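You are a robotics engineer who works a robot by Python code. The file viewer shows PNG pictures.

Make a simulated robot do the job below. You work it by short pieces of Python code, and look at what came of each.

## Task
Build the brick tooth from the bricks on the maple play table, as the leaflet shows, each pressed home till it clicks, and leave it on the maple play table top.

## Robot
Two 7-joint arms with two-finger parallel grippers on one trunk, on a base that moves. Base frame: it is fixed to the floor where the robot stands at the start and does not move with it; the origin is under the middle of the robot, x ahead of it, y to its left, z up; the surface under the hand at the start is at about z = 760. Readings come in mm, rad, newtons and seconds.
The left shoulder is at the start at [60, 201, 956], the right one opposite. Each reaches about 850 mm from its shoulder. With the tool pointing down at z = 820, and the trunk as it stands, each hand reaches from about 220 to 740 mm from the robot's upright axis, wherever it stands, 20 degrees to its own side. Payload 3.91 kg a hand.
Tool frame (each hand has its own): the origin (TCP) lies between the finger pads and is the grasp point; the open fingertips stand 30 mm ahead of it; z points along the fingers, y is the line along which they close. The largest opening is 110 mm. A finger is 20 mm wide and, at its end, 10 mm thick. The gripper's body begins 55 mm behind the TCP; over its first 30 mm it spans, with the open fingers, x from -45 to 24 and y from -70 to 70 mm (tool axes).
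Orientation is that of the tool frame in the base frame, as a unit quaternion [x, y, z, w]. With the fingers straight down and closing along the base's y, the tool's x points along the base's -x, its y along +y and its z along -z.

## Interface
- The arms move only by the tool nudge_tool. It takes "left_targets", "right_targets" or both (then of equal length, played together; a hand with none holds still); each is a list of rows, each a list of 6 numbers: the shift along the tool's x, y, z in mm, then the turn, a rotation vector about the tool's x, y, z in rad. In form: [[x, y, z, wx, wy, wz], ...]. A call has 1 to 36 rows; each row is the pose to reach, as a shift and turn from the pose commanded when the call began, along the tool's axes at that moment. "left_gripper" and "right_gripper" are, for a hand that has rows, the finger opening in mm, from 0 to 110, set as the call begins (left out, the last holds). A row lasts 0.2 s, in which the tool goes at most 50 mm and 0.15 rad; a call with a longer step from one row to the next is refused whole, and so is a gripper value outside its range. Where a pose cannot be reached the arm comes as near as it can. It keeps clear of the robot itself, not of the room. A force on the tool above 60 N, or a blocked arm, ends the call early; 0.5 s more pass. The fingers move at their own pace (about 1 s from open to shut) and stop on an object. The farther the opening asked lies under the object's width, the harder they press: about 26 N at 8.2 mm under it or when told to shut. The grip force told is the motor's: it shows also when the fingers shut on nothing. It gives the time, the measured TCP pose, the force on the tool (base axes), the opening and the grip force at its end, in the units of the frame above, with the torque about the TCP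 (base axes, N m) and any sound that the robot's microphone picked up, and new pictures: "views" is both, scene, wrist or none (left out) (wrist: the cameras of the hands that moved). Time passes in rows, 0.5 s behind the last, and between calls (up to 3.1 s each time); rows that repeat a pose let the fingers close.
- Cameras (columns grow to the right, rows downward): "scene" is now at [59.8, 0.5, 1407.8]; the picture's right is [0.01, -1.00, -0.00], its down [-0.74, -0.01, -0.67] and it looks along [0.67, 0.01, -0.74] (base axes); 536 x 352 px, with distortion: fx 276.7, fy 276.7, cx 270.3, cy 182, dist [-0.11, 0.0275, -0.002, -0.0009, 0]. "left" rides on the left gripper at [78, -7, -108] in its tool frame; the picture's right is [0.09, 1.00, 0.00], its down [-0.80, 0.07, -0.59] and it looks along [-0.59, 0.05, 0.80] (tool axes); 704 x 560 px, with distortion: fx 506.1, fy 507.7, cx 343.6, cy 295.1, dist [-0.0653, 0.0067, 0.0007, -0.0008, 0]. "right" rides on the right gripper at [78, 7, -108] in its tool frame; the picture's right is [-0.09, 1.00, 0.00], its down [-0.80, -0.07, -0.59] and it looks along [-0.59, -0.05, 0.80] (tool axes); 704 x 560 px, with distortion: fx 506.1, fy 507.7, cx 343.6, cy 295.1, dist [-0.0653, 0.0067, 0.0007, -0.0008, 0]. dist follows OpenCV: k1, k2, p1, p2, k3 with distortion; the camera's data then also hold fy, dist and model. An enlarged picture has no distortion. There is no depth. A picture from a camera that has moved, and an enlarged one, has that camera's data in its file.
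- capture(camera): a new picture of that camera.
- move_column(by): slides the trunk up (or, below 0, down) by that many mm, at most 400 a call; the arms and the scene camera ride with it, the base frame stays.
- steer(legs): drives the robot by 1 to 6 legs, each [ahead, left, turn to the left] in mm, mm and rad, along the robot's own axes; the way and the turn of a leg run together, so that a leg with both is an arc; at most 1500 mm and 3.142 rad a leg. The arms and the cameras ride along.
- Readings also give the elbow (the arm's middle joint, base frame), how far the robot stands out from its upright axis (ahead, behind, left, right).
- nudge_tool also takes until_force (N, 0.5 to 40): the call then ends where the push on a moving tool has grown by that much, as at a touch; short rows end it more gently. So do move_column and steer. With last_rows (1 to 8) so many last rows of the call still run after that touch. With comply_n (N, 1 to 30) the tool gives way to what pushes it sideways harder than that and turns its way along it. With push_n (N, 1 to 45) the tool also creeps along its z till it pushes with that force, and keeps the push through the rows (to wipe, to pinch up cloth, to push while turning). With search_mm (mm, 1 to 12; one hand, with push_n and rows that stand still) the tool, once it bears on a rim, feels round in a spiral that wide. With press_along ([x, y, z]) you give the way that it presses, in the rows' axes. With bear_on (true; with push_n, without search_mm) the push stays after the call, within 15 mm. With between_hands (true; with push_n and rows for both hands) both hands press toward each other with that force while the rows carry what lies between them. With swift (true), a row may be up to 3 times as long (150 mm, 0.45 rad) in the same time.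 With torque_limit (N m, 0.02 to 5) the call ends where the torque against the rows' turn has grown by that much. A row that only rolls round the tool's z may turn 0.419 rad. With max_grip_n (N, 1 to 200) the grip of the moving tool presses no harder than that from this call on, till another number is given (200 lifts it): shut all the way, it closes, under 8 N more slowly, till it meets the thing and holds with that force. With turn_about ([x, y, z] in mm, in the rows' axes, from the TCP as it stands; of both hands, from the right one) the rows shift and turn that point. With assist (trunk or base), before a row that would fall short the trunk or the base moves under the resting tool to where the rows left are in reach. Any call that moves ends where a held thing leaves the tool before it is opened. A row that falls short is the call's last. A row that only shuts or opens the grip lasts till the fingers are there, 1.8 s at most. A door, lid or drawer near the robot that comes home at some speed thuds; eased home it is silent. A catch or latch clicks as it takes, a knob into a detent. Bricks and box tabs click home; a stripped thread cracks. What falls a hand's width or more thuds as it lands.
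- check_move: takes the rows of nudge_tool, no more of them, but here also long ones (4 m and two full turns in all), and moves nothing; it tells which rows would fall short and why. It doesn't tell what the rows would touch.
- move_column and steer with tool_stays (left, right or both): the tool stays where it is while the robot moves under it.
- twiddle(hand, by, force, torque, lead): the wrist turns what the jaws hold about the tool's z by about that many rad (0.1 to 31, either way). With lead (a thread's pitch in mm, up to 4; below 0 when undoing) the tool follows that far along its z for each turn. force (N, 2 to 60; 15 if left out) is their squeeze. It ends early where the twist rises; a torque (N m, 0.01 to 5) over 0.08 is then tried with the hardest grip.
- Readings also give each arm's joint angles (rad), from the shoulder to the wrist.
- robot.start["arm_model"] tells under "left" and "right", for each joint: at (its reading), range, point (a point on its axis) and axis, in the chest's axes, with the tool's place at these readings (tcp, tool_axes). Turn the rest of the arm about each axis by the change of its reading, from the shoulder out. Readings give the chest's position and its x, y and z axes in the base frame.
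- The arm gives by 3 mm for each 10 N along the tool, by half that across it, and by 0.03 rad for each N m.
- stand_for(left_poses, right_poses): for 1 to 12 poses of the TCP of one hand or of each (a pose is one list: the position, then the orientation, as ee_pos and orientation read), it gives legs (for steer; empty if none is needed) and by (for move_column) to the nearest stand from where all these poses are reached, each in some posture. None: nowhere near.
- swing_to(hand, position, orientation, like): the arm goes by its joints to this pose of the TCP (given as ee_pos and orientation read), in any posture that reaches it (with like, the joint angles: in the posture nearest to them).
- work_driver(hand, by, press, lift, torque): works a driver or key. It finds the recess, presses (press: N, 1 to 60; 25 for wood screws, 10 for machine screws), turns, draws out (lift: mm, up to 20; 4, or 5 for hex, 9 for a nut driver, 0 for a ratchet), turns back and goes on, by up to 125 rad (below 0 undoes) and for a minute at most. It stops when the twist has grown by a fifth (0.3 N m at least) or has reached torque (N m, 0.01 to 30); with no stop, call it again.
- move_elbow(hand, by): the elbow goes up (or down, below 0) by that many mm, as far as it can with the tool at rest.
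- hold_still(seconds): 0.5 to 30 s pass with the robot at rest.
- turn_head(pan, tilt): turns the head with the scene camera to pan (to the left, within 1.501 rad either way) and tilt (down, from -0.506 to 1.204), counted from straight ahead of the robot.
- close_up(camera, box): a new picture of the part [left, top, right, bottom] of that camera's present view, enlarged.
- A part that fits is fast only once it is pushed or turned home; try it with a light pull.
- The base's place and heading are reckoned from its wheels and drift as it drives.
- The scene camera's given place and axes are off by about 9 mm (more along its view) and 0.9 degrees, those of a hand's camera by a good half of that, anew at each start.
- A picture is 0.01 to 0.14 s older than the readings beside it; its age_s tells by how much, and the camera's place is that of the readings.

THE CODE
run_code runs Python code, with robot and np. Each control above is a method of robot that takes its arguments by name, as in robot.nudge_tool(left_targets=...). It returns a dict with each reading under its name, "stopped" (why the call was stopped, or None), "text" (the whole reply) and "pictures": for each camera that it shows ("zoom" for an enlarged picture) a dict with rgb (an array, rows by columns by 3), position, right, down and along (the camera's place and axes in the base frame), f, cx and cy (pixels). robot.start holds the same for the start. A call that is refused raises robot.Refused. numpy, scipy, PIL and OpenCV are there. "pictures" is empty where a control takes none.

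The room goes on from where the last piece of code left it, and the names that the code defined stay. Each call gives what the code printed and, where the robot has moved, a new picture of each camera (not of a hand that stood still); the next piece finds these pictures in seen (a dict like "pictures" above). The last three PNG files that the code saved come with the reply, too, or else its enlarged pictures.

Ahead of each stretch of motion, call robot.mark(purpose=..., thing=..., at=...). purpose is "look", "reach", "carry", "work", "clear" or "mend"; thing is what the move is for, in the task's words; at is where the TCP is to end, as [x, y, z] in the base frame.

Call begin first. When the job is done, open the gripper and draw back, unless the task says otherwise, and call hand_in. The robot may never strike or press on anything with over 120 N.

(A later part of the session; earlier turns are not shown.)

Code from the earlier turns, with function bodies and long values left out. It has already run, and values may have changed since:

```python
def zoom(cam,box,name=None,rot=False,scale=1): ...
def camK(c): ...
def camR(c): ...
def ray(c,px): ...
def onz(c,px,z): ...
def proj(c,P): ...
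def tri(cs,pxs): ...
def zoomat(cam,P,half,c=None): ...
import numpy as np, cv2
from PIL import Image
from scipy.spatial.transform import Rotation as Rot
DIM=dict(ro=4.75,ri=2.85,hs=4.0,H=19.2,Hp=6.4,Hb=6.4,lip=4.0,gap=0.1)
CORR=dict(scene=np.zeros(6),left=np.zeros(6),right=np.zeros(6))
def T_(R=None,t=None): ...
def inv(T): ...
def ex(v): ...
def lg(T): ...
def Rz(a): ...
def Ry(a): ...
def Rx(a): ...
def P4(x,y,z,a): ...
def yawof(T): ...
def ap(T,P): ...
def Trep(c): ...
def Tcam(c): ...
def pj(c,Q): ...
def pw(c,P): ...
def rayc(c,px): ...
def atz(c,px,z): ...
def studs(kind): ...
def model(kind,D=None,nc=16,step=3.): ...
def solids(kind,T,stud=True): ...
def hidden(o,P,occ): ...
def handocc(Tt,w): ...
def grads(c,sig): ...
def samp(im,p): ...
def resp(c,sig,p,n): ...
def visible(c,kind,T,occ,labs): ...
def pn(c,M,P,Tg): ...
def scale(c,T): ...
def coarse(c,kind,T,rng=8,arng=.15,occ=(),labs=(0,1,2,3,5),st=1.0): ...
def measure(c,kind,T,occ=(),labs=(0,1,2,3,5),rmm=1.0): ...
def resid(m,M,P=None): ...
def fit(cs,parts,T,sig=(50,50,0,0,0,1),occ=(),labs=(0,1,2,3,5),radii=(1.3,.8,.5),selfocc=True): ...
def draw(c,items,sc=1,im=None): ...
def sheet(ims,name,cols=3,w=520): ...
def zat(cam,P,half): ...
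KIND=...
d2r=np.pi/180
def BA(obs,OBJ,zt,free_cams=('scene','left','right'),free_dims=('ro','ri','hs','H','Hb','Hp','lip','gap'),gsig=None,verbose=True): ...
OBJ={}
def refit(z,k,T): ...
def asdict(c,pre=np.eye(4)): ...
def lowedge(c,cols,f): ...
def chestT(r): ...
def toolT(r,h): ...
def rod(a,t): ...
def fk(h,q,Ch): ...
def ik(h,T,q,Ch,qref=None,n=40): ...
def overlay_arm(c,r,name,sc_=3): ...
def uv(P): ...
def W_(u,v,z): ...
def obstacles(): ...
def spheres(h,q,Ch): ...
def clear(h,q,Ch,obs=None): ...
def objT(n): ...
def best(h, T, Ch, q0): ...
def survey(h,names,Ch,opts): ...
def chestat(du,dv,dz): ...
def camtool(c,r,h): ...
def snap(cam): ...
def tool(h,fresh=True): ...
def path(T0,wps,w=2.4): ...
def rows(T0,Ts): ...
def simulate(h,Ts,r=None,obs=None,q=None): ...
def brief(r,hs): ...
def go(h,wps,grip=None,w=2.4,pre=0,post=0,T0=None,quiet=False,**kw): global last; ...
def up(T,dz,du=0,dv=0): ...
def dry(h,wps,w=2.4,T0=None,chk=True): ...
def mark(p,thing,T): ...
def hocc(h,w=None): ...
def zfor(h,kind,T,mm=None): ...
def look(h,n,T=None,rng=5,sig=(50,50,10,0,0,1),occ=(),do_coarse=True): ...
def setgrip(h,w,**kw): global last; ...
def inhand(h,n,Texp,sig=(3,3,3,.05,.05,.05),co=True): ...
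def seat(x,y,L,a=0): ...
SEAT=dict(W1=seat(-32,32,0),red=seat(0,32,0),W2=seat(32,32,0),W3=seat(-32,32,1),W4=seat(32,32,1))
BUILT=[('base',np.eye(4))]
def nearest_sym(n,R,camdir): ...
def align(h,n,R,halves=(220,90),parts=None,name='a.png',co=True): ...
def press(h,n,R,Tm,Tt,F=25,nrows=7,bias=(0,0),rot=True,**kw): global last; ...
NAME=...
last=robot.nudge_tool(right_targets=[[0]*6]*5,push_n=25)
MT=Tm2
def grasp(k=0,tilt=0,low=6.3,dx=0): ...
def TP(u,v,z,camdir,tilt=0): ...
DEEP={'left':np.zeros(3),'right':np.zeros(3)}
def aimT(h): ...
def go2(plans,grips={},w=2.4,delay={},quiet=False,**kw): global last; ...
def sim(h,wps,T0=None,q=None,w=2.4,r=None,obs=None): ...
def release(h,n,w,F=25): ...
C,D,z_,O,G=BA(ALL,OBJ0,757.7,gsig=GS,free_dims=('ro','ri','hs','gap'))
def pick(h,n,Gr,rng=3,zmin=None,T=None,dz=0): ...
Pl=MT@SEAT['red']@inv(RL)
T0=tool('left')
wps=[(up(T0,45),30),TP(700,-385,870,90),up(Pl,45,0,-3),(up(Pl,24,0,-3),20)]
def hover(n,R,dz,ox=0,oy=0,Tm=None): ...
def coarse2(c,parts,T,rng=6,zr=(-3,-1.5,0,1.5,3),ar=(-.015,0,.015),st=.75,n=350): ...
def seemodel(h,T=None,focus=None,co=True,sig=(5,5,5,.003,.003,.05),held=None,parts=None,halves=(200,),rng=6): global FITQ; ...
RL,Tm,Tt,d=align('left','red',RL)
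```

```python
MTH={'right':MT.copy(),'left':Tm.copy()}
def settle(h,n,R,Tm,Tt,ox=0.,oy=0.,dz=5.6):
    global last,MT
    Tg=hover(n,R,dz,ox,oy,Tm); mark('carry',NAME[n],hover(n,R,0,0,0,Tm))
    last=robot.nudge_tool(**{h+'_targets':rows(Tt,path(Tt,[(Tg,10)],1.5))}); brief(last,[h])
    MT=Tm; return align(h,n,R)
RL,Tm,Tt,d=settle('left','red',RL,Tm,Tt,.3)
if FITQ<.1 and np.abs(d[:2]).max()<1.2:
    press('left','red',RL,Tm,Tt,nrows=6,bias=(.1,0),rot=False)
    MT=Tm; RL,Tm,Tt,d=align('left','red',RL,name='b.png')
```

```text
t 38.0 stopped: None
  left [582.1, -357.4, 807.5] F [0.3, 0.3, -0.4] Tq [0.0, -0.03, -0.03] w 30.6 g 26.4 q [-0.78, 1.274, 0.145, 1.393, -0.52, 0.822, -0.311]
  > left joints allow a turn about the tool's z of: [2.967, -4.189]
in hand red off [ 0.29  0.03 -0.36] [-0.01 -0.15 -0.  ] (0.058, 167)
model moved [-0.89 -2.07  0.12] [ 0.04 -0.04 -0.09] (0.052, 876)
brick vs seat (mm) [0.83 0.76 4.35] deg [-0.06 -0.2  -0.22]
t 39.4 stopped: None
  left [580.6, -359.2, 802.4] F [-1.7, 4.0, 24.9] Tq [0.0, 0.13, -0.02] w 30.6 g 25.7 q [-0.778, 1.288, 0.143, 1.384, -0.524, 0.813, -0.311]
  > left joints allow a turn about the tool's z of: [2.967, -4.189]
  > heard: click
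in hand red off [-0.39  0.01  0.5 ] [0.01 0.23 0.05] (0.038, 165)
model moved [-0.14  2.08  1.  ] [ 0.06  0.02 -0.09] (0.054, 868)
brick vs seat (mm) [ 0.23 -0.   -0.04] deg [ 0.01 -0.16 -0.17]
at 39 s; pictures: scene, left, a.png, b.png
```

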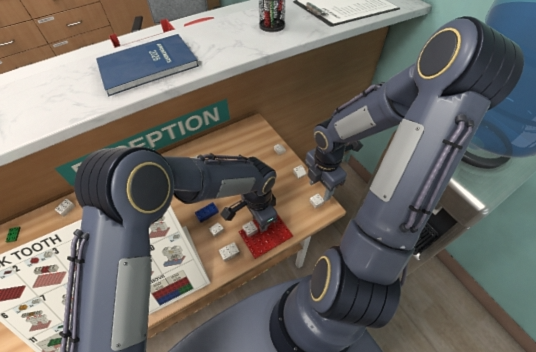

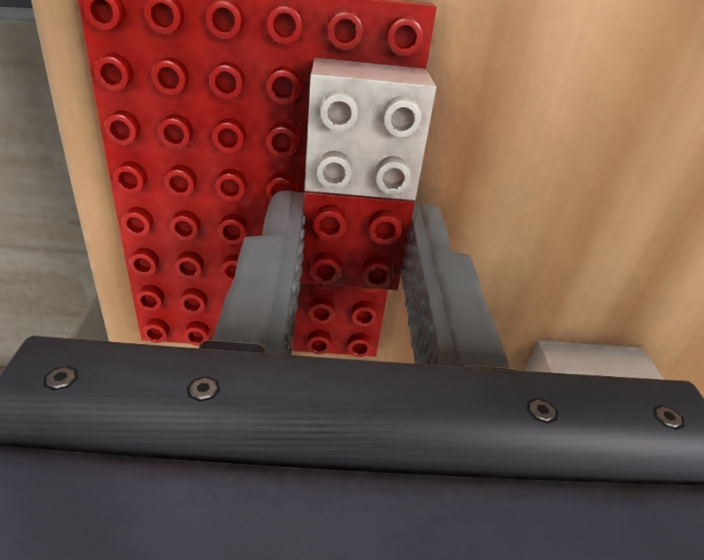

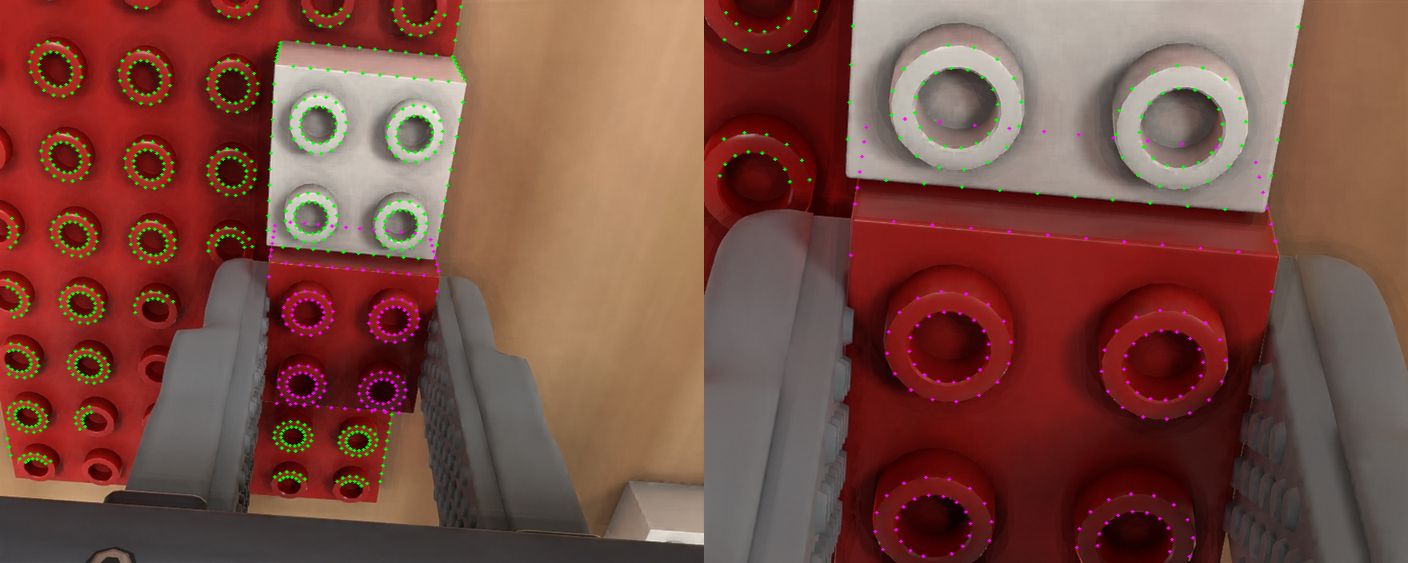

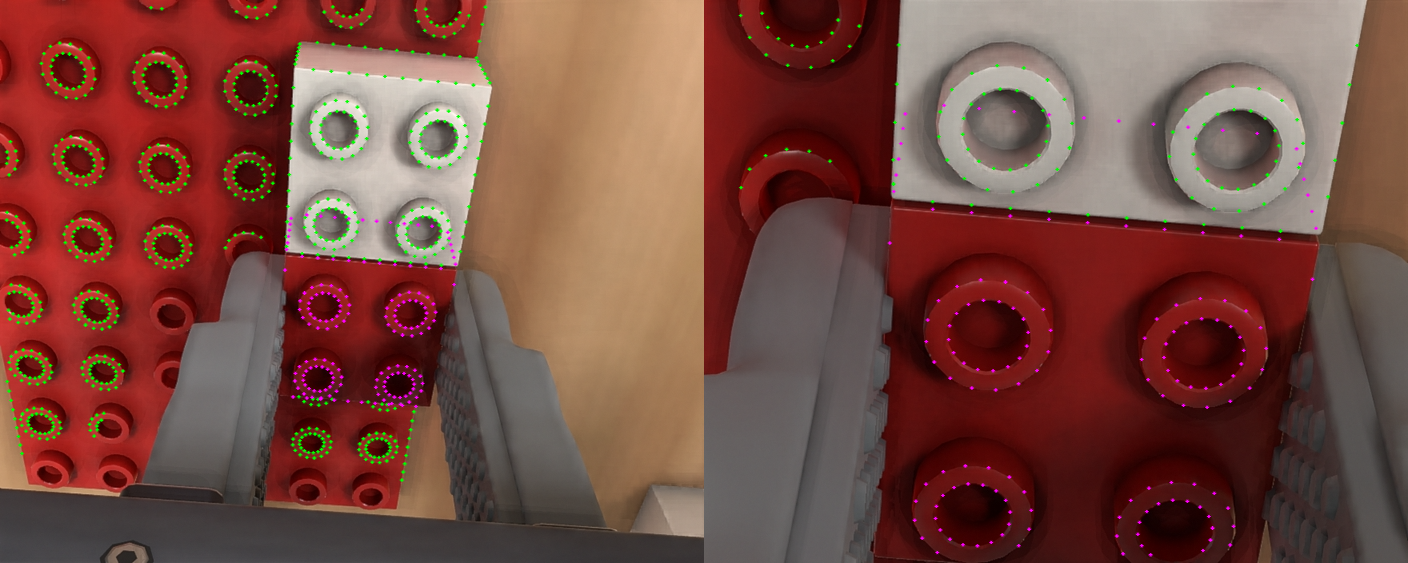

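```python
def built(h,n,Tm):
    BUILT.append((KIND[n],SEAT[n])); MTH[h]=Tm.copy()
def inhand(h,n,Texp,sig=(3,3,3,.05,.05,.05),co=True,occ=()):
    Tt=tool(h);k=KIND[n];T=Tt@Texp;z=zfor(h,k,T)
    if co: T=coarse2(z,[(k,np.eye(4))],T,2.5,zr=(-2,-1,0,1,2),ar=(-.02,0,.02),st=.5)[0][1]
    T,ms,q=fit(z,k,T,sig=sig,labs=(0,1,2,3,4,5),radii=(1.,.7,.5,.4) if co else (.7,.5,.4,.4),occ=occ)
    R=inv(Tt)@T;d=lg(inv(Texp)@R);print('in hand',n,'off',d[:3],d[3:]/d2r,q)
    return R,z,T
def align(h,n,R,halves=(220,90),parts=None,name='a.png',co=True,rng=6):
    Tt=tool(h)
    T,zs,ms=seemodel(h,focus=SEAT[n][:3,3],held=solids(KIND[n],Tt@R),halves=halves,parts=parts,co=co,rng=rng)
    sol=[s for k,Tr in BUILT[1:] for s in solids(k,T@Tr,True)]
    R,zb,Tb=inhand(h,n,R,sig=(.5,.5,.5,.005,.005,.01),co=False,occ=sol)
    d=lg(inv(T@SEAT[n]@P4(0,0,0,-yawof(SEAT[n])))@Tb@P4(0,0,0,-yawof(SEAT[n]))); print('brick vs seat (mm)',d[:3],'deg',d[3:]/d2r)
    ims=[]; so=[s for k,Tr in BUILT[1:] for s in solids(k,T@Tr,False)]
    for z in zs:
        z2=dict(z); z2['occ']=hocc(h)
        im=draw(z,[(k,T@Tr,so,(0,255,0)) for k,Tr in (parts or BUILT)]); ims.append(draw(z2,[(KIND[n],Tb,sol,(255,0,255))],im=im))
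    sheet(ims,name,2,600)
    return R,T,Tt,d
def press(h,n,R,Tm,Tt,F=25,nrows=6,bias=(0,0),rot=False,**kw):
    global last
    S=Tm@T_(None,SEAT[n][:3,3]); Tb=Tt@R; d=ap(inv(S),Tb[:3,3])
    Tg=hover(n,R,d[2],bias[0],bias[1],Tm)
    if not rot: Tg=T_(None,S[:3,:3]@np.array([bias[0]-d[0],bias[1]-d[1],0]))@Tt
    along=Tt[:3,:3].T@(-S[:3,2])
    if along[2]<.998: kw['press_along']=[round(float(x),4) for x in along]
    mark('work',NAME.get(n,'brick'),hover(n,R,0,0,0,Tm))
    last=robot.nudge_tool(**{h+'_targets':rows(Tt,[Tg]*nrows)},push_n=F,**kw); brief(last,[h])
    return 'click' in last['text']
built('left','red',Tm)
GW3=objT('W3')@grasp(3,0,6.8)
Tl=tool('left'); wps=[(up(Tl,42),30),TP(690,-385,865,90),up(GW3,50)]
T,q=sim('left',wps); sim('left',[GW3],T0=T,q=q)
snap('right'); z,T,ms=look('right','W2',rng=3); Image.fromarray(draw(z,[('22',T,[],(0,255,0))])).save('a.png')
```

```text
left rows 15 {'leaf': (56, 7), 'slab': (28, 14)} ikerr 0.0 qend [-0.04  1.    0.01  1.26 -0.44  0.95 -0.63] min|q6| 0.83 max dq 0.11
left rows 4 {'leaf': (40, 3), 'slab': (30, 0)} ikerr 0.0 qend [-0.02  1.1  -0.01  1.24 -0.46  0.87 -0.62] min|q6| 0.87 max dq 0.03
W2 [ 585.75 -548.38  757.46] yaw 8.18 (0.034, 179) moved [-0.16  1.32 -0.24]
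at 39 s; pictures: a.png
```

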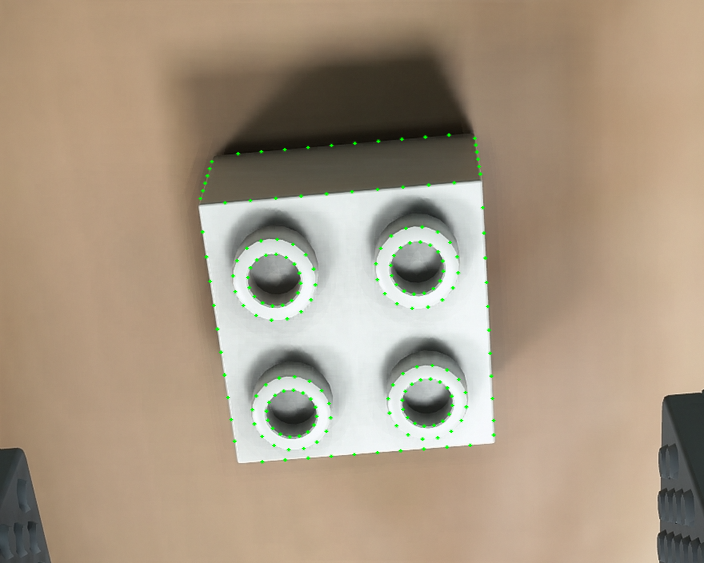

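```python
release('left','red',56)
mark('reach',NAME['W3'],GW3)
go2({'left':wps})
RH=pick('right','W2',grasp(1,0,6.8))
MT=MTH['right']; RH=nearest_sym('W2',RH,-90); T0=tool('right')
mark('carry',NAME['W2'],hover('W2',RH,0))
go2({'right':[(up(T0,30),30),hover('W2',RH,24,12),(hover('W2',RH,12,6),20)]},w=2)
RH,Tm,Tt,d=align('right','W2',RH)
```

```text
t 40.8 stopped: None
  left [580.9, -359.5, 802.4] F [-0.2, 0.8, 0.4] Tq [0.0, 0.03, -0.01] w 55.2 g 0.1 q [-0.78, 1.286, 0.143, 1.386, -0.522, 0.817, -0.311]
  > left joints allow a turn about the tool's z of: [2.967, -4.189]
t 44.3 stopped: None
  left [746.3, 44.4, 841.3] F [0.1, 0.6, 0.1] Tq [0.0, 0.0, 0.0] w 55.2 g 0.1 q [-0.044, 0.991, -0.012, 1.281, -0.431, 0.923, -0.632]
  > left joints allow a turn about the tool's z of: [2.618, -4.363]
   left rows 15 err [2.45 0.63 5.62] [-0.08 -0.12 -0.22] {'leaf': 66, 'slab': 32}
W2 [ 585.73 -548.35  757.42] yaw 8.16 (0.032, 179) moved [-0.18  1.35 -0.28]
t 45.5 stopped: None
  right [586.3, -547.1, 796.6] F [-0.2, 0.5, -0.2] Tq [-0.03, -0.01, 0.01] w 55.5 g 0.1 q [0.67, 0.567, 0.075, 2.066, -0.845, 0.435, -1.412]
  > right joints allow a turn about the tool's z of: [6.109, -1.92]
   right rows 4 err [-0.04 -1.1   0.06] [ 0.19 -0.1   0.09] {}
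in hand W2 off [ 0.05 -0.2   0.44] [-0.01  0.01 -0.09] (0.043, 189)
t 46.5 stopped: None
  right [586.6, -547.2, 797.0] F [-0.2, -0.5, -0.2] Tq [-0.02, 0.0, 0.01] w 30.7 g 26.2 q [0.674, 0.567, 0.082, 2.063, -0.838, 0.442, -1.419]
  > right joints allow a turn about the tool's z of: [6.109, -1.92]
in hand W2 off [ 0.04  0.17 -0.15] [-0.06  0.   -0.07] (0.067, 172)
in tool [ 0.03 -0.09 38.31]
t 48.3 stopped: None
  right [584.9, -394.8, 815.9] F [-0.6, 0.2, 0.2] Tq [0.0, 0.01, -0.03] w 30.7 g 26.0 q [0.166, 0.623, 0.03, 2.183, -0.941, 0.456, -0.827]
  > right joints allow a turn about the tool's z of: [5.76, -2.443]
   right rows 7 err [-0.28 -0.56 -0.66] [ 0.17 -0.06  0.39] {}
model moved [-0.18  2.49 -0.71] [ 0.2   0.08 -0.1 ] (0.077, 642)
in hand W2 off [0.03 0.   0.02] [ 0.01 -0.02  0.04] (0.06, 171)
brick vs seat (mm) [ 5.81 -1.68 13.34] deg [-0.02 -0.04 -0.25]
at 48 s; pictures: scene, right, left, a.png
```

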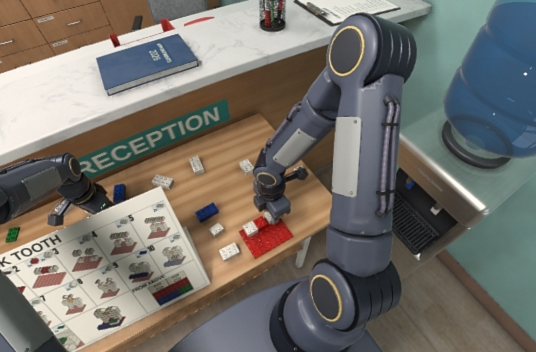

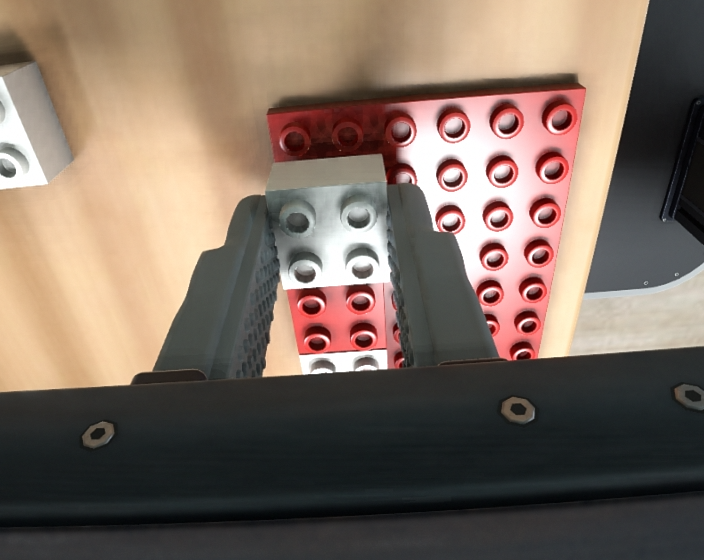

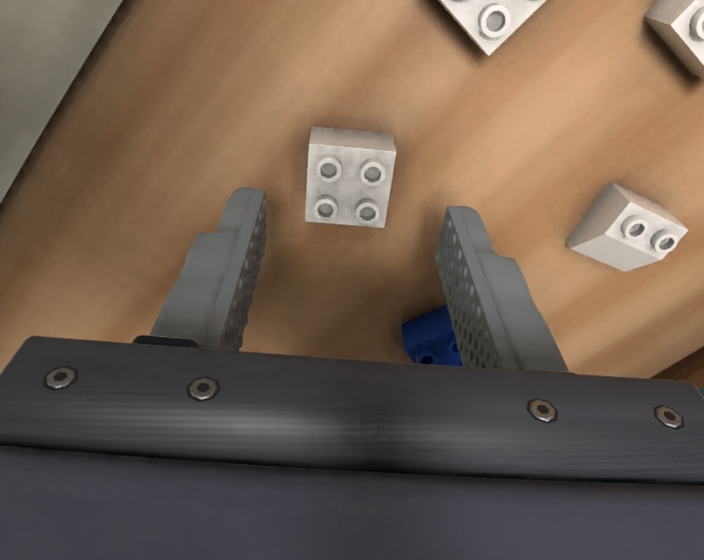

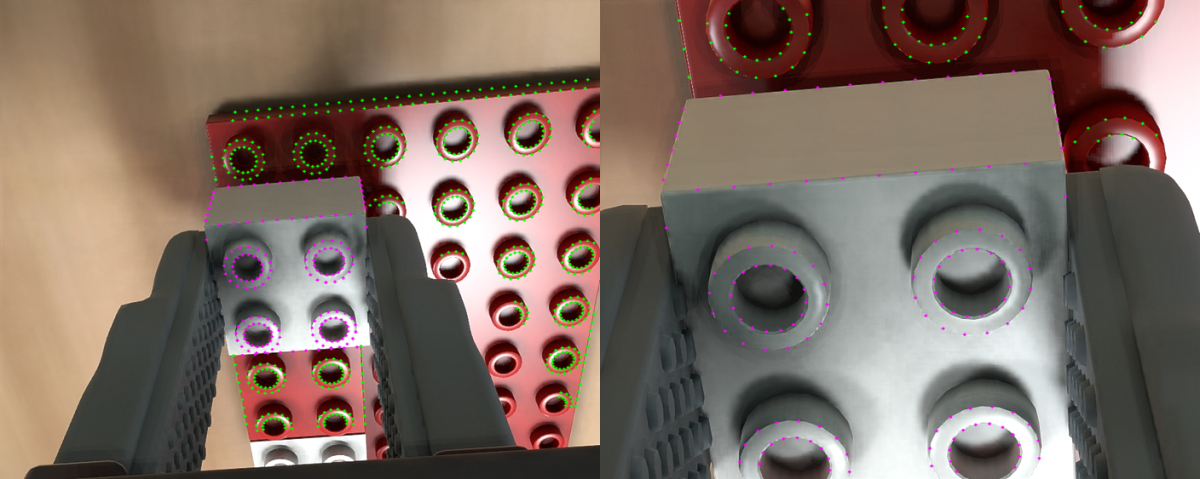

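```python
RC={h:tool(h)[:3,:3] for h in('left','right')}; NRC={'left':1,'right':1}
def nudge(**kw):
    global last
    last=robot.nudge_tool(**kw)
    for h in('left','right'):
        if h+'_targets' in kw:
            Rm=tool(h)[:3,:3]
            if last['stopped']: RC[h]=Rm; NRC[h]=1; continue
            RC[h]=RC[h]@Rot.from_rotvec(kw[h+'_targets'][-1][3:]).as_matrix()
            if 'push_n' not in kw and np.abs(kw[h+'_targets'][-1]).max()>0:
                NRC[h]=min(NRC[h]+1,6); e=Rot.from_matrix(RC[h].T@Rm).as_rotvec(); RC[h]=RC[h]@Rot.from_rotvec(e/NRC[h]).as_matrix()
    return last
def go2(plans,grips={},w=2.4,delay={},rel=False,**kw):
    P={};A={}
    for h,wps in plans.items():
        T0=tool(h)
        if not rel: T0=T_(RC[h],T0[:3,3])
        A[h]=T_(None,DEEP[h])@T0;P[h]=[T0]*delay.get(h,0)+path(T0,wps,w);DEEP[h]=np.zeros(3)
    n=max(len(p) for p in P.values());a={}
    for h,p in P.items():
        a[h+'_targets']=rows(A[h],p+[p[-1]]*(n-len(p)))
        if h in grips:a[h+'_gripper']=grips[h]
    nudge(**a,**kw);brief(last,list(P))
    for h,p in P.items():
        T=tool(h);e=lg(inv(p[-1])@T)
        print('  ',h,'rows',len(p),'err',e[:3],e[3:]/d2r,{k:round(v) for k,v in clear(h,np.array(last[h+'_joint angles']),chestT(last)).items() if v<70})
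def brief(r,hs):
    for h in hs: print('t',r['time_s'],'stop' if r['stopped'] else '',r['stopped'] or '',h,r[h+'_ee_pos'],'F',r[h+'_force'],'Tq',r[h+'_wrist_torque'],'w',r[h+'_gripper_width'],'g',r[h+'_gripper_force'],'q',np.array(r[h+'_joint angles']))
    known=('time_s','left_','right_','trunk','robot x','stands','chest','head pan','left joints','right joints')
    for l in r['text'].split('\n'):
        if not l.startswith(known): print('  >',l)
def settle(h,n,R,Tm,Tt,ox=0.,oy=0.,dz=6.0):
    global MT
    Tg=hover(n,R,dz,ox,oy,Tm); mark('carry',NAME[n],hover(n,R,0,0,0,Tm))
    nudge(**{h+'_targets':rows(Tt,path(Tt,[(Tg,10)],1.5))}); brief(last,[h])
    MT=Tm; return align(h,n,R,rng=4)
def press(h,n,R,Tm,Tt,F=25,nrows=6,bias=(0,0),rot=False,**kw):
    S=Tm@T_(None,SEAT[n][:3,3]); Tb=Tt@R; d=ap(inv(S),Tb[:3,3])
    Tg=hover(n,R,d[2],bias[0],bias[1],Tm)
    if not rot: Tg=T_(None,S[:3,:3]@np.array([bias[0]-d[0],bias[1]-d[1],0]))@Tt
    along=Tt[:3,:3].T@(-S[:3,2])
    if along[2]<.998: kw['press_along']=[round(float(x),4) for x in along]
    mark('work',NAME.get(n,'brick'),hover(n,R,0,0,0,Tm))
    nudge(**{h+'_targets':rows(Tt,[Tg]*nrows)},push_n=F,**kw); brief(last,[h])
    return 'click' in last['text']
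def place(h,n,R,Tm,Tt,ox=0.,F=25,bias=(0,0),**kw):
    global MT
    assert FITQ<.11
    R,Tm,Tt,d=settle(h,n,R,Tm,Tt,ox)
    assert FITQ<.11 and np.abs(d[:2]).max()<1.5 and np.abs(d[3:]).max()<.02,'look first'
    ok=press(h,n,R,Tm,Tt,F=F,bias=bias,**kw)
    MT=Tm; R,Tm,Tt,d=align(h,n,R,rng=4)
    print('CLICK' if ok else 'NO CLICK')
    return R,Tm,Tt,d,ok
RH,Tm,Tt,d,ok=place('right','W2',RH,Tm,Tt,ox=.2)
```

```text
t 49.2   right [587.9, -389.2, 808.7] F [-0.5, 0.0, 0.3] Tq [0.0, -0.05, -0.03] w 30.7 g 26.1 q [ 0.15  0.66  0.02  2.17 -0.96  0.44 -0.8 ]
model moved [ 0.76 -0.02 -0.29] [-0.   -0.04  0.  ] (0.079, 536)
in hand W2 off [0.01 0.   0.01] [ 0.01 -0.01  0.  ] (0.056, 172)
brick vs seat (mm) [0.72 0.93 5.78] deg [-0.12 -0.03  0.26]
t 50.6   right [586.0, -389.4, 802.2] F [-1.4, -2.7, 27.4] Tq [-0.17, 0.07, -0.04] w 30.7 g 25.8 q [ 0.12  0.68 -0.01  2.17 -0.99  0.42 -0.76]
  > heard: click
model moved [-0.58  0.41  0.38] [0.01 0.09 0.37] (0.088, 482)
in hand W2 off [-0.1  -0.01  0.49] [0.   0.64 0.02] (0.057, 171)
brick vs seat (mm) [-0.07 -0.01  0.14] deg [ 0.02  0.22 -0.11]
CLICK
at 51 s; pictures: scene, right, a.png
```

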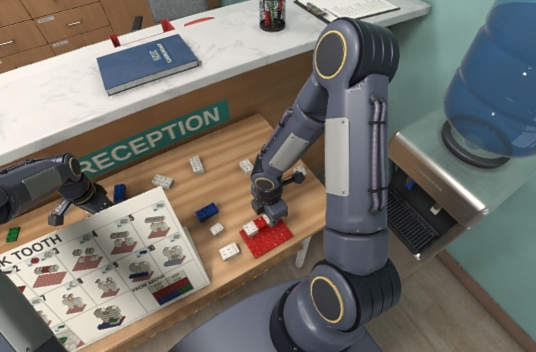

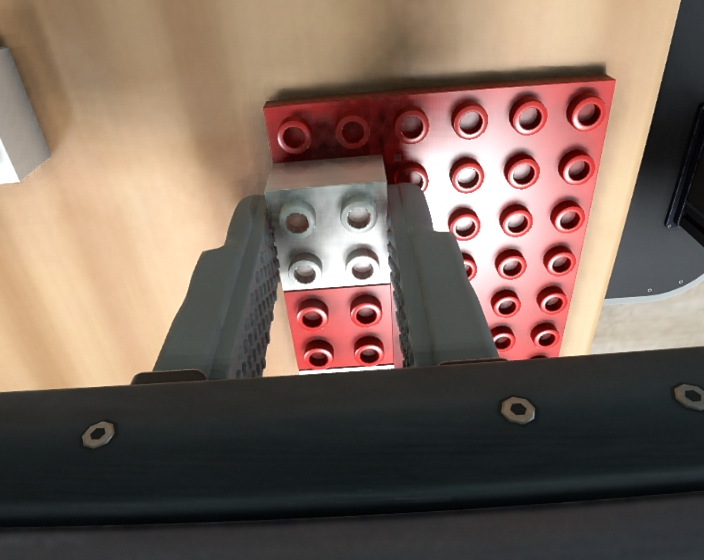

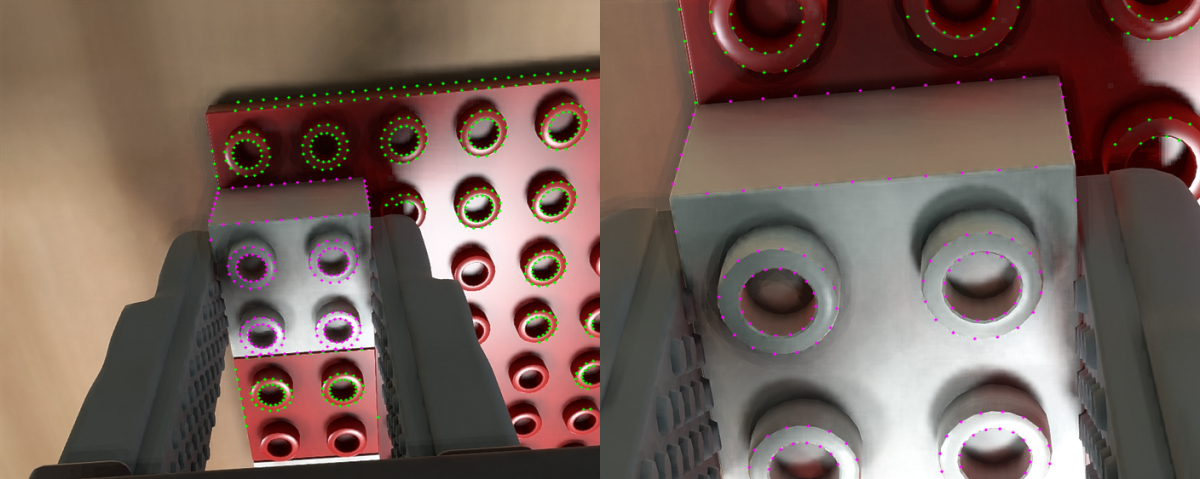

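```python
built('right','W2',Tm)
release('right','W2',56,27)
Tr=tool('right'); PARK=TP(560,-655,880,-100)
mark('clear',NAME['W2'],PARK)
go2({'right':[(up(Tr,40),30),PARK]})
RL=pick('left','W3',grasp(3,0,4),rng=4)
MT=MTH['left']; RL=nearest_sym('W3',RL,90); T0=tool('left')
wps=[(up(T0,42),30),TP(700,-385,875,90),hover('W3',RL,40),(hover('W3',RL,13),20)]
sim('left',wps)
mark('carry',NAME['W3'],hover('W3',RL,0))
go2({'left':wps})
RL,Tm,Tt,d=align('left','W3',RL)
```

```text
t 52.5   right [586.7, -389.8, 802.2] F [0.4, 0.1, 0.1] Tq [0.01, -0.02, -0.03] w 55.3 g 0.1 q [ 0.12  0.68 -0.01  2.17 -0.99  0.42 -0.77]
t 55.1   right [647.8, -568.9, 880.3] F [0.3, -0.6, 0.7] Tq [-0.02, -0.01, 0.0] w 55.3 g 0.1 q [ 0.64  0.45  0.16  1.83 -0.55  0.77 -1.51]
   right rows 8 err [-0.77  0.47 -0.43] [-0.14 -0.26 -0.11] {}
W3 [746.58  40.1  757.54] yaw 44.59 (0.029, 181) moved [-0.02 -0.96 -0.16]
t 56.3   left [747.4, 41.4, 792.8] F [0.2, -0.2, -0.1] Tq [-0.02, -0.02, -0.01] w 55.2 g 0.2 q [-0.03  1.09 -0.02  1.25 -0.44  0.85 -0.62]
   left rows 4 err [0.2  0.2  0.74] [ 0.17  0.06 -0.15] {'leaf': 39, 'strut': 68, 'slab': 53}
in hand W3 off [-0.08  0.53  0.44] [-0.33 -0.03 -0.3 ] (0.034, 189)
t 57.2   left [747.4, 41.4, 792.6] F [-0.8, -1.1, 0.6] Tq [0.02, 0.0, 0.0] w 31.0 g 25.8 q [-0.03  1.09 -0.02  1.25 -0.44  0.86 -0.62]
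in hand W3 off [ 0.15 -0.09  0.52] [-0.15 -0.01 -0.05] (0.042, 172)
in tool [ 0.44  0.07 34.84]
left rows 17 {'leaf': (43, 0), 'slab': (33, 2)} ikerr 0.0 qend [-0.75  1.17  0.14  1.49 -0.51  0.82 -0.33] min|q6| 0.82 max dq 0.15
t 61.0   left [576.4, -328.7, 832.1] F [0.4, 0.7, -0.6] Tq [-0.01, 0.01, 0.02] w 30.9 g 26.0 q [-0.76  1.16  0.13  1.51 -0.5   0.81 -0.34]
   left rows 17 err [-1.93 -0.92 -1.43] [ 0.27 -0.14  0.05] {'leaf': 52}
model moved [ 2.39  0.36 -0.02] [ 0.02 -0.01  0.51] (0.064, 912)
in hand W3 off [-0.02 -0.01  0.08] [-0.01 -0.04 -0.01] (0.044, 172)
brick vs seat (mm) [-0.11 -1.13 14.5 ] deg [-0.3  -0.18 -0.57]
at 61 s; pictures: scene, right, left, a.png
```

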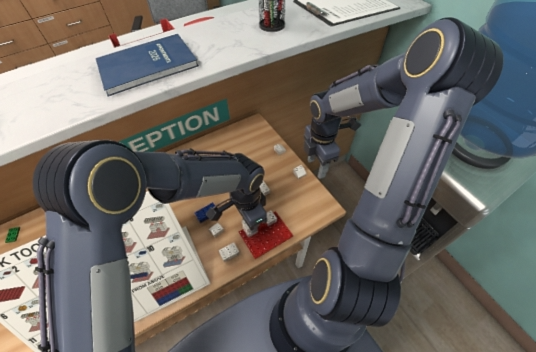

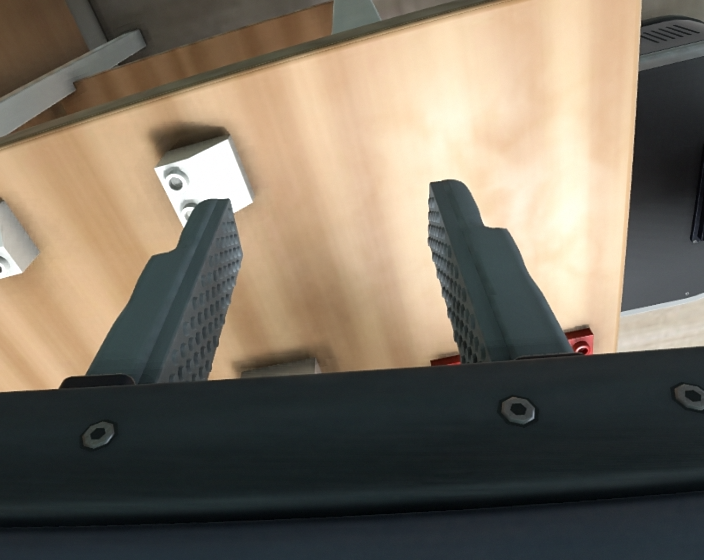

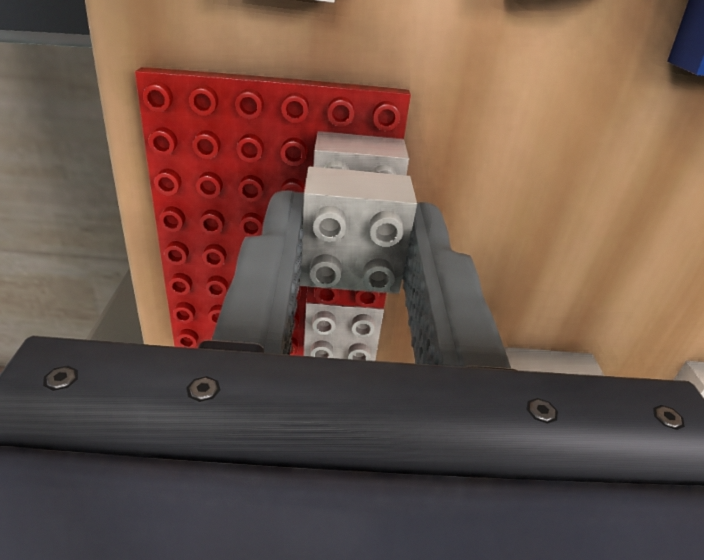

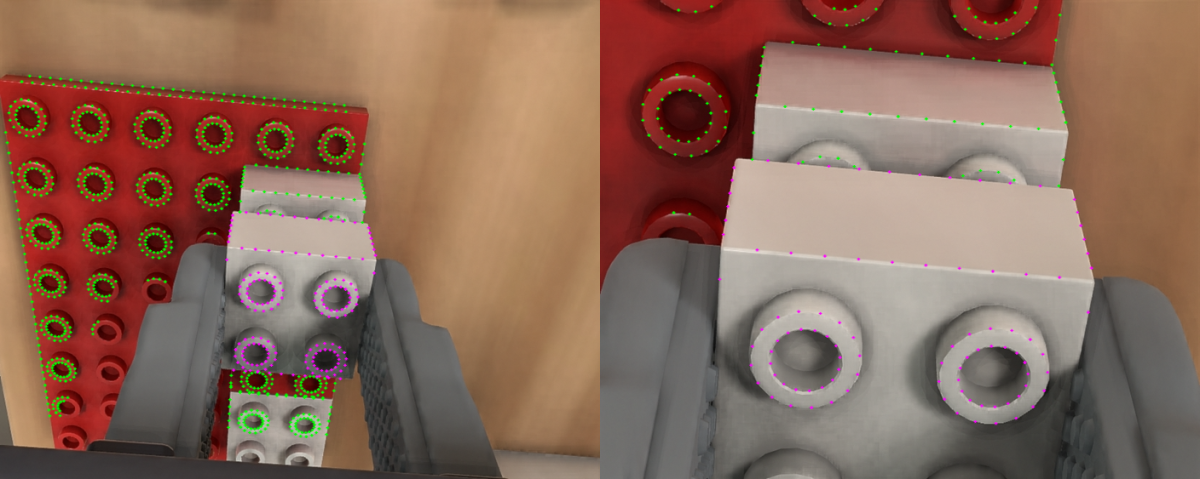

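```python
RL,Tm,Tt,d,ok=place('left','W3',RL,Tm,Tt)
GrW4=grasp(0,15*d2r,3.5); GW4=objT('W4')@GrW4
Tl=tool('left')
wps=[(up(Tl,40),30),TP(690,-385,880,120,5),TP(745,-100,865,175,12),up(GW4,48,-8)]
T,q=sim('left',wps); T,q=sim('left',[GW4],T0=T,q=q)
SEATW=nearest_sym('W4',inv(GrW4),90)
sim('left',[up(GW4,45,-8),TP(745,-100,865,175,15),TP(710,-385,885,130,15),hover('W4',SEATW,50),hover('W4',SEATW,0)],T0=T,q=q)
```

```text
t 61.8   left [579.1, -327.2, 823.0] F [-0.6, -0.4, -0.1] Tq [0.02, 0.0, -0.03] w 30.9 g 26.2 q [-0.76  1.18  0.12  1.5  -0.51  0.79 -0.32]
model moved [-2.07 -0.78  0.55] [ 0.17  0.07 -0.12] (0.062, 770)
in hand W3 off [-0.   -0.01  0.  ] [-0.04  0.01 -0.02] (0.042, 172)
brick vs seat (mm) [-0.99  0.3   5.08] deg [ 0.09  0.07 -0.13]
t 63.2   left [577.3, -328.6, 818.1] F [-3.7, 5.5, 24.6] Tq [0.01, 0.18, 0.02] w 31.0 g 26.1 q [-0.76  1.2   0.12  1.49 -0.51  0.79 -0.32]
  > heard: click
model moved [ 0.85  0.12 -0.85] [-0.16 -0.16 -0.  ] (0.059, 765)
in hand W3 off [-0.29 -0.06  0.37] [-0.3   0.2   0.09] (0.041, 172)
brick vs seat (mm) [-0.11  0.04  0.3 ] deg [-0.22  0.25 -0.06]
CLICK
left rows 18 {'leaf': (31, 8), 'slab': (49, 17)} ikerr 0.0 qend [ 0.05  0.93 -0.23  1.29 -0.22  0.61  0.04] min|q6| 0.61 max dq 0.12
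left rows 4 {'leaf': (30, 3), 'slab': (50, 0)} ikerr 0.0 qend [ 0.09  1.05 -0.22  1.23 -0.22  0.55  0.03] min|q6| 0.55 max dq 0.04
left rows 20 {'leaf': (33, 9), 'slab': (55, 1)} ikerr 0.0 qend [-0.7   1.22  0.2   1.49 -0.49  0.56 -0.36] min|q6| 0.55 max dq 0.09
at 63 s; pictures: scene, left, a.png
```

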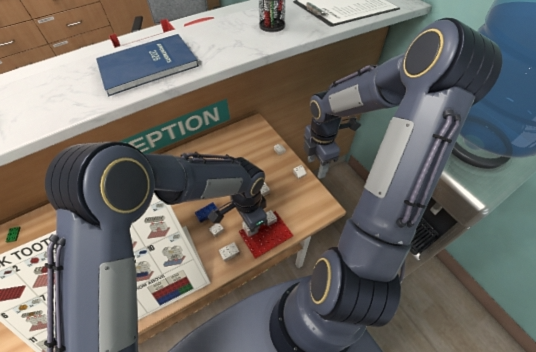

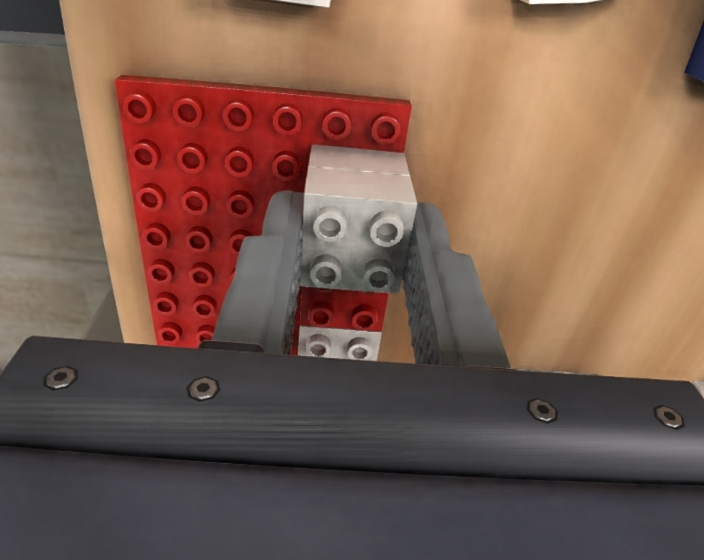

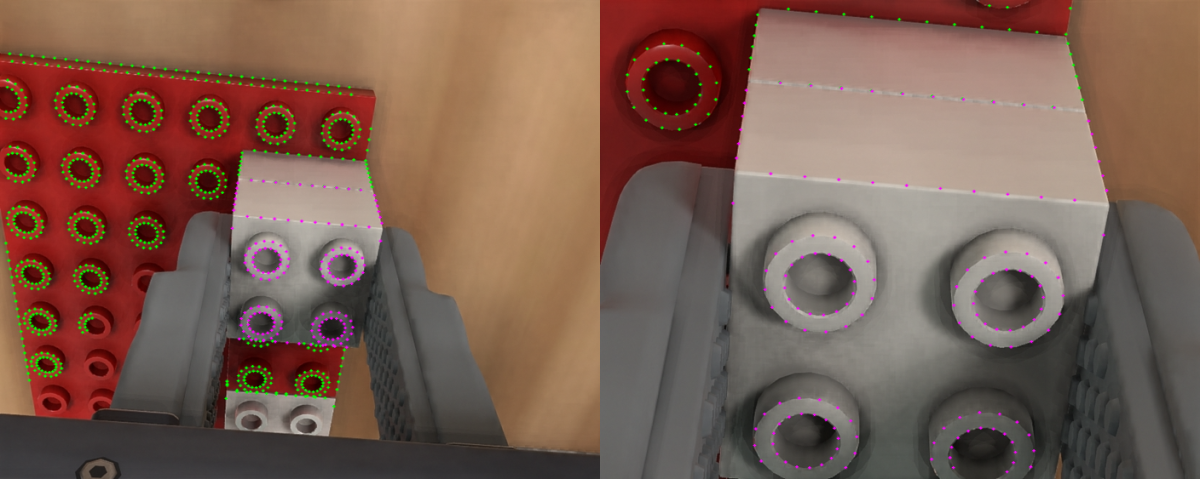

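```python
built('left','W3',Tm)
release('left','W3',56)
GrW4=grasp(0,13*d2r,3.5); GW4=objT('W4')@GrW4
Tl=tool('left')
wps=[(up(Tl,40),30),TP(695,-385,880,120,5),TP(750,-100,865,175,12),up(GW4,48,-8)]
sim('left',wps)
mark('reach',NAME['W4'],GW4)
go2({'left':wps})
snap('left'); z,T,ms=look('left','W4'); Image.fromarray(draw(z,[('22',T,[],(0,255,0))])).save('a.png')
```

```text
t 64.6   left [577.5, -328.9, 817.9] F [-0.3, -0.7, 0.5] Tq [-0.01, 0.01, 0.01] w 55.8 g 0.0 q [-0.76  1.2   0.12  1.5  -0.51  0.79 -0.32]
left rows 18 {'leaf': (35, 7), 'slab': (41, 17)} ikerr 0.0 qend [ 0.06  0.94 -0.23  1.26 -0.21  0.67  0.03] min|q6| 0.63 max dq 0.12
t 68.7   left [766.0, 176.7, 839.2] F [0.5, -0.3, 0.4] Tq [0.0, -0.03, -0.01] w 55.8 g 0.0 q [ 0.06  0.94 -0.24  1.26 -0.21  0.66  0.02]
   left rows 18 err [-0.42  1.94  2.47] [-0.12  0.06  0.16] {'leaf': 58, 'slab': 43}
W4 [780.9  177.06 758.93] yaw 13.58 (0.04, 173) moved [0.59 0.5  1.23]
at 69 s; pictures: scene, left, a.png
```

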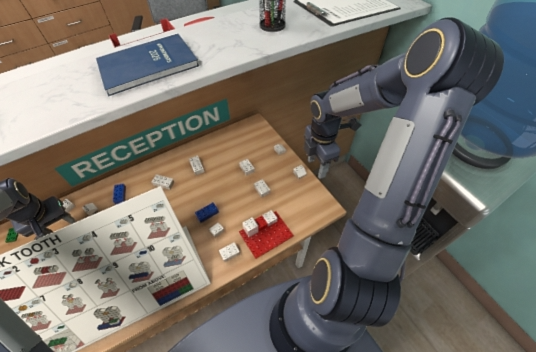

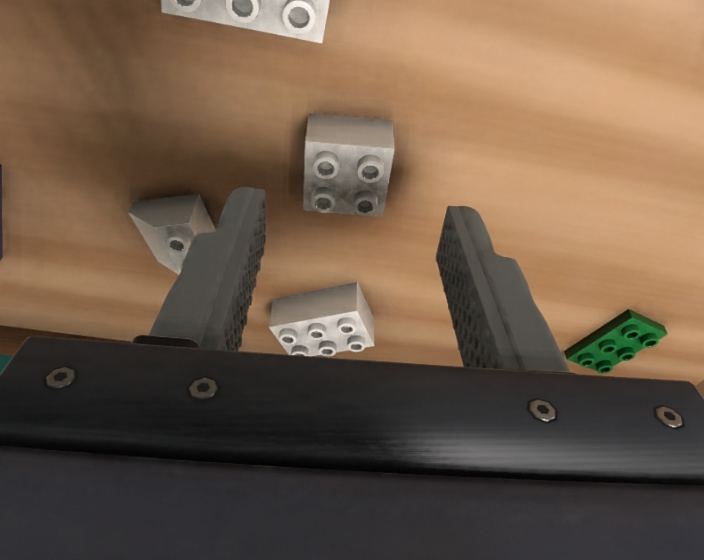

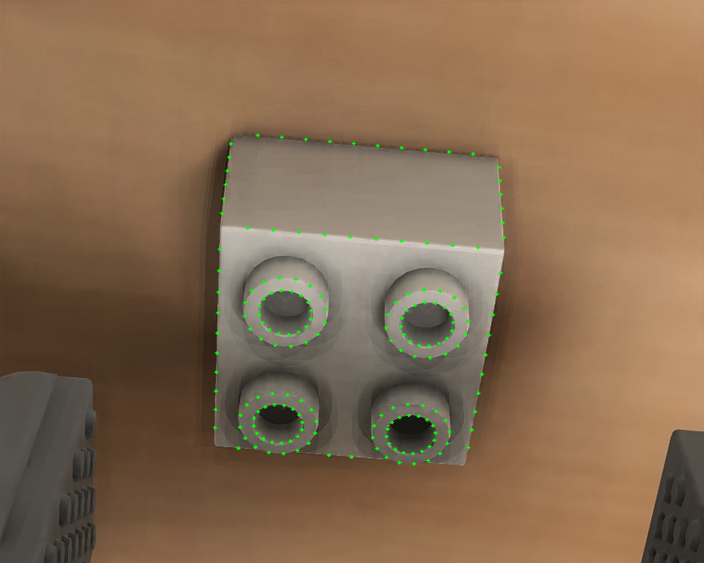

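```python
z,T,ms=look('left','green',rng=6); Image.fromarray(draw(z,[('pl',T,[],(255,0,255))])).save('b.png')
RL=pick('left','W4',GrW4)
MT=MTH['left']; RL=nearest_sym('W4',RL,90); T0=tool('left')
wps=[(up(T0,45,-8),30),TP(750,-100,865,175,13),TP(715,-385,885,130,13),hover('W4',RL,50),(hover('W4',RL,13),20)]
sim('left',wps)
mark('carry',NAME['W4'],hover('W4',RL,0))
go2({'left':wps})
RL,Tm,Tt,d=align('left','W4',RL)
```

```text
green [849.26 365.48 758.55] yaw -9.81 (0.044, 130) moved [0.73 0.46 0.85]
W4 [780.92 177.07 758.91] yaw 13.57 (0.039, 173) moved [0.6  0.5  1.21]
t 69.9   left [772.8, 176.4, 795.7] F [0.1, -0.1, -0.1] Tq [0.0, 0.0, 0.02] w 55.8 g 0.0 q [ 0.08  1.05 -0.23  1.21 -0.2   0.61  0.02]
   left rows 4 err [ 0.67 -0.12 -0.31] [-0.12 -0.09  0.14] {'leaf': 35, 'slab': 59}
in hand W4 off [0.35 0.05 0.15] [-0.05 -0.08  0.23] (0.069, 183)
t 70.9   left [772.3, 176.1, 796.2] F [-0.5, -0.8, -0.3] Tq [-0.03, 0.02, 0.03] w 30.7 g 26.1 q [ 0.08  1.05 -0.23  1.21 -0.21  0.61  0.02]
in hand W4 off [ 0.71  0.04 -0.35] [-0.06 -0.01  0.1 ] (0.079, 163)
in tool [ 0.31  0.1  37.83]
left rows 21 {'leaf': (38, 10), 'slab': (46, 2)} ikerr 0.0 qend [-0.73  1.2   0.2   1.46 -0.47  0.63 -0.36] min|q6| 0.61 max dq 0.09
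t 75.5   left [587.7, -383.9, 834.8] F [-1.3, 0.7, -0.1] Tq [-0.03, -0.01, -0.01] w 30.7 g 26.0 q [-0.73  1.2   0.19  1.47 -0.47  0.62 -0.37]
   left rows 21 err [-0.3   1.53 -0.79] [-0.01  0.09  0.1 ] {}
model moved [-0.55  0.67  0.77] [ 0.14  0.27 -0.11] (0.053, 1058)
in hand W4 off [ 0.11  0.   -0.18] [-0.01 -0.06 -0.2 ] (0.056, 163)
brick vs seat (mm) [ 0.49  1.03 12.96] deg [-0.12 -0.24 -0.19]
at 75 s; pictures: scene, left, b.png, a.png
```

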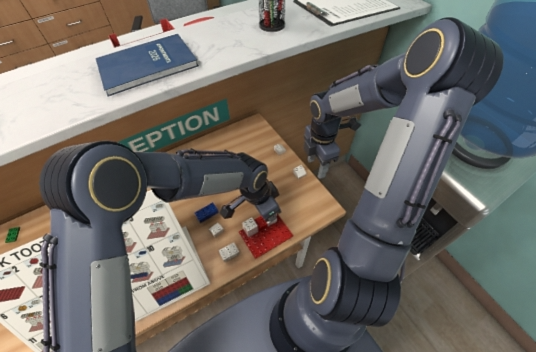

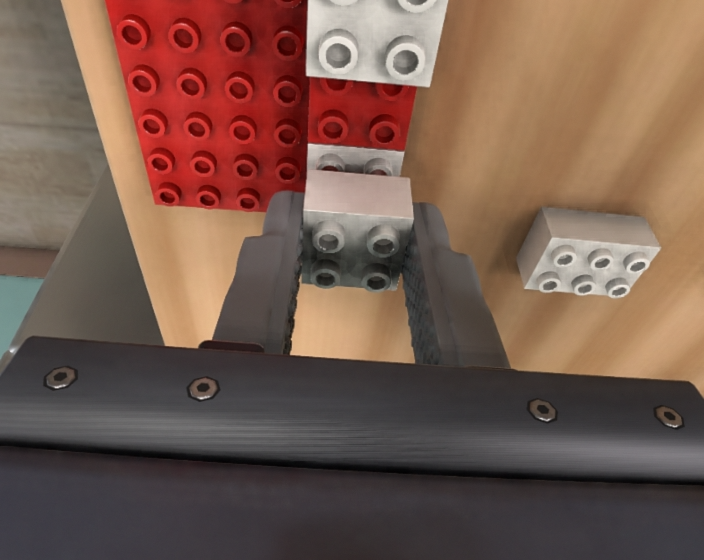

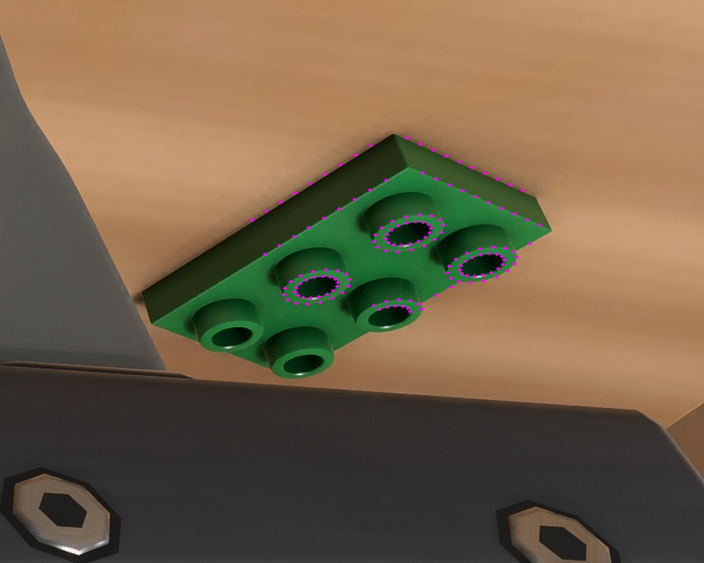

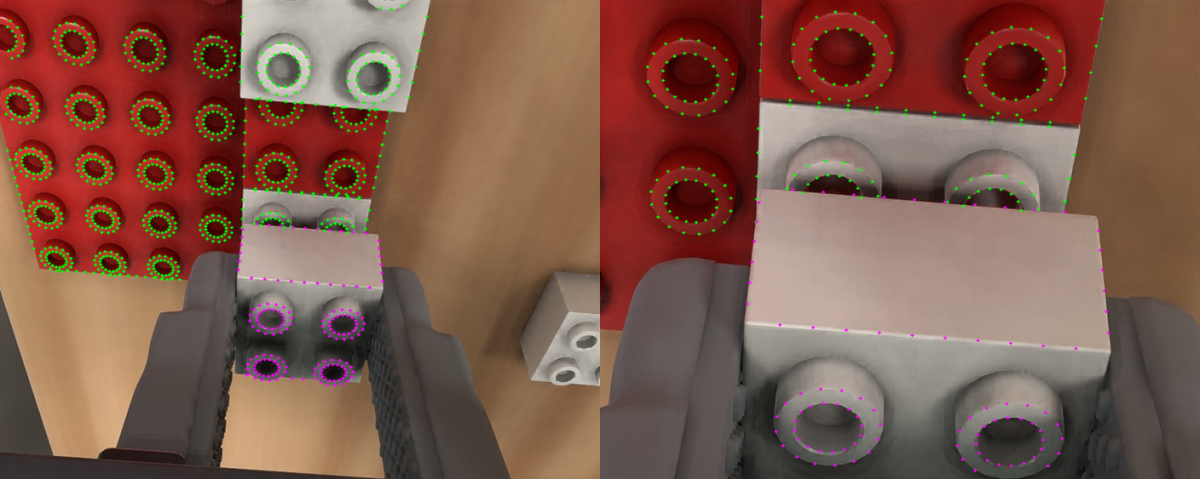

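```python
RL,Tm,Tt,d,ok=place('left','W4',RL,Tm,Tt)
```

```text
t 76.2   left [586.5, -383.4, 828.8] F [0.0, -0.4, -1.4] Tq [0.01, -0.03, -0.03] w 30.7 g 26.5 q [-0.73  1.21  0.19  1.47 -0.47  0.61 -0.37]
model moved [ 1.23  0.5  -0.42] [-0.12 -0.12  0.04] (0.051, 925)
in hand W4 off [ 0.04 -0.02 -0.01] [-0.04 -0.11 -0.01] (0.054, 163)
brick vs seat (mm) [-0.04  0.38  6.67] deg [-0.16 -0.33 -0.15]
t 77.6   left [587.0, -384.1, 820.9] F [-3.1, 3.0, 24.4] Tq [0.08, 0.07, -0.02] w 30.7 g 25.5 q [-0.73  1.23  0.18  1.47 -0.47  0.59 -0.37]
  > heard: click
model moved [-0.14  0.46  0.91] [0.04 0.14 0.14] (0.052, 844)
in hand W4 off [-0.41 -0.06  0.37] [-0.09  0.15 -0.06] (0.052, 163)
brick vs seat (mm) [-0.07  0.07  0.07] deg [-0.09 -0.51 -0.17]
CLICK
at 78 s; pictures: scene, left, a.png
```

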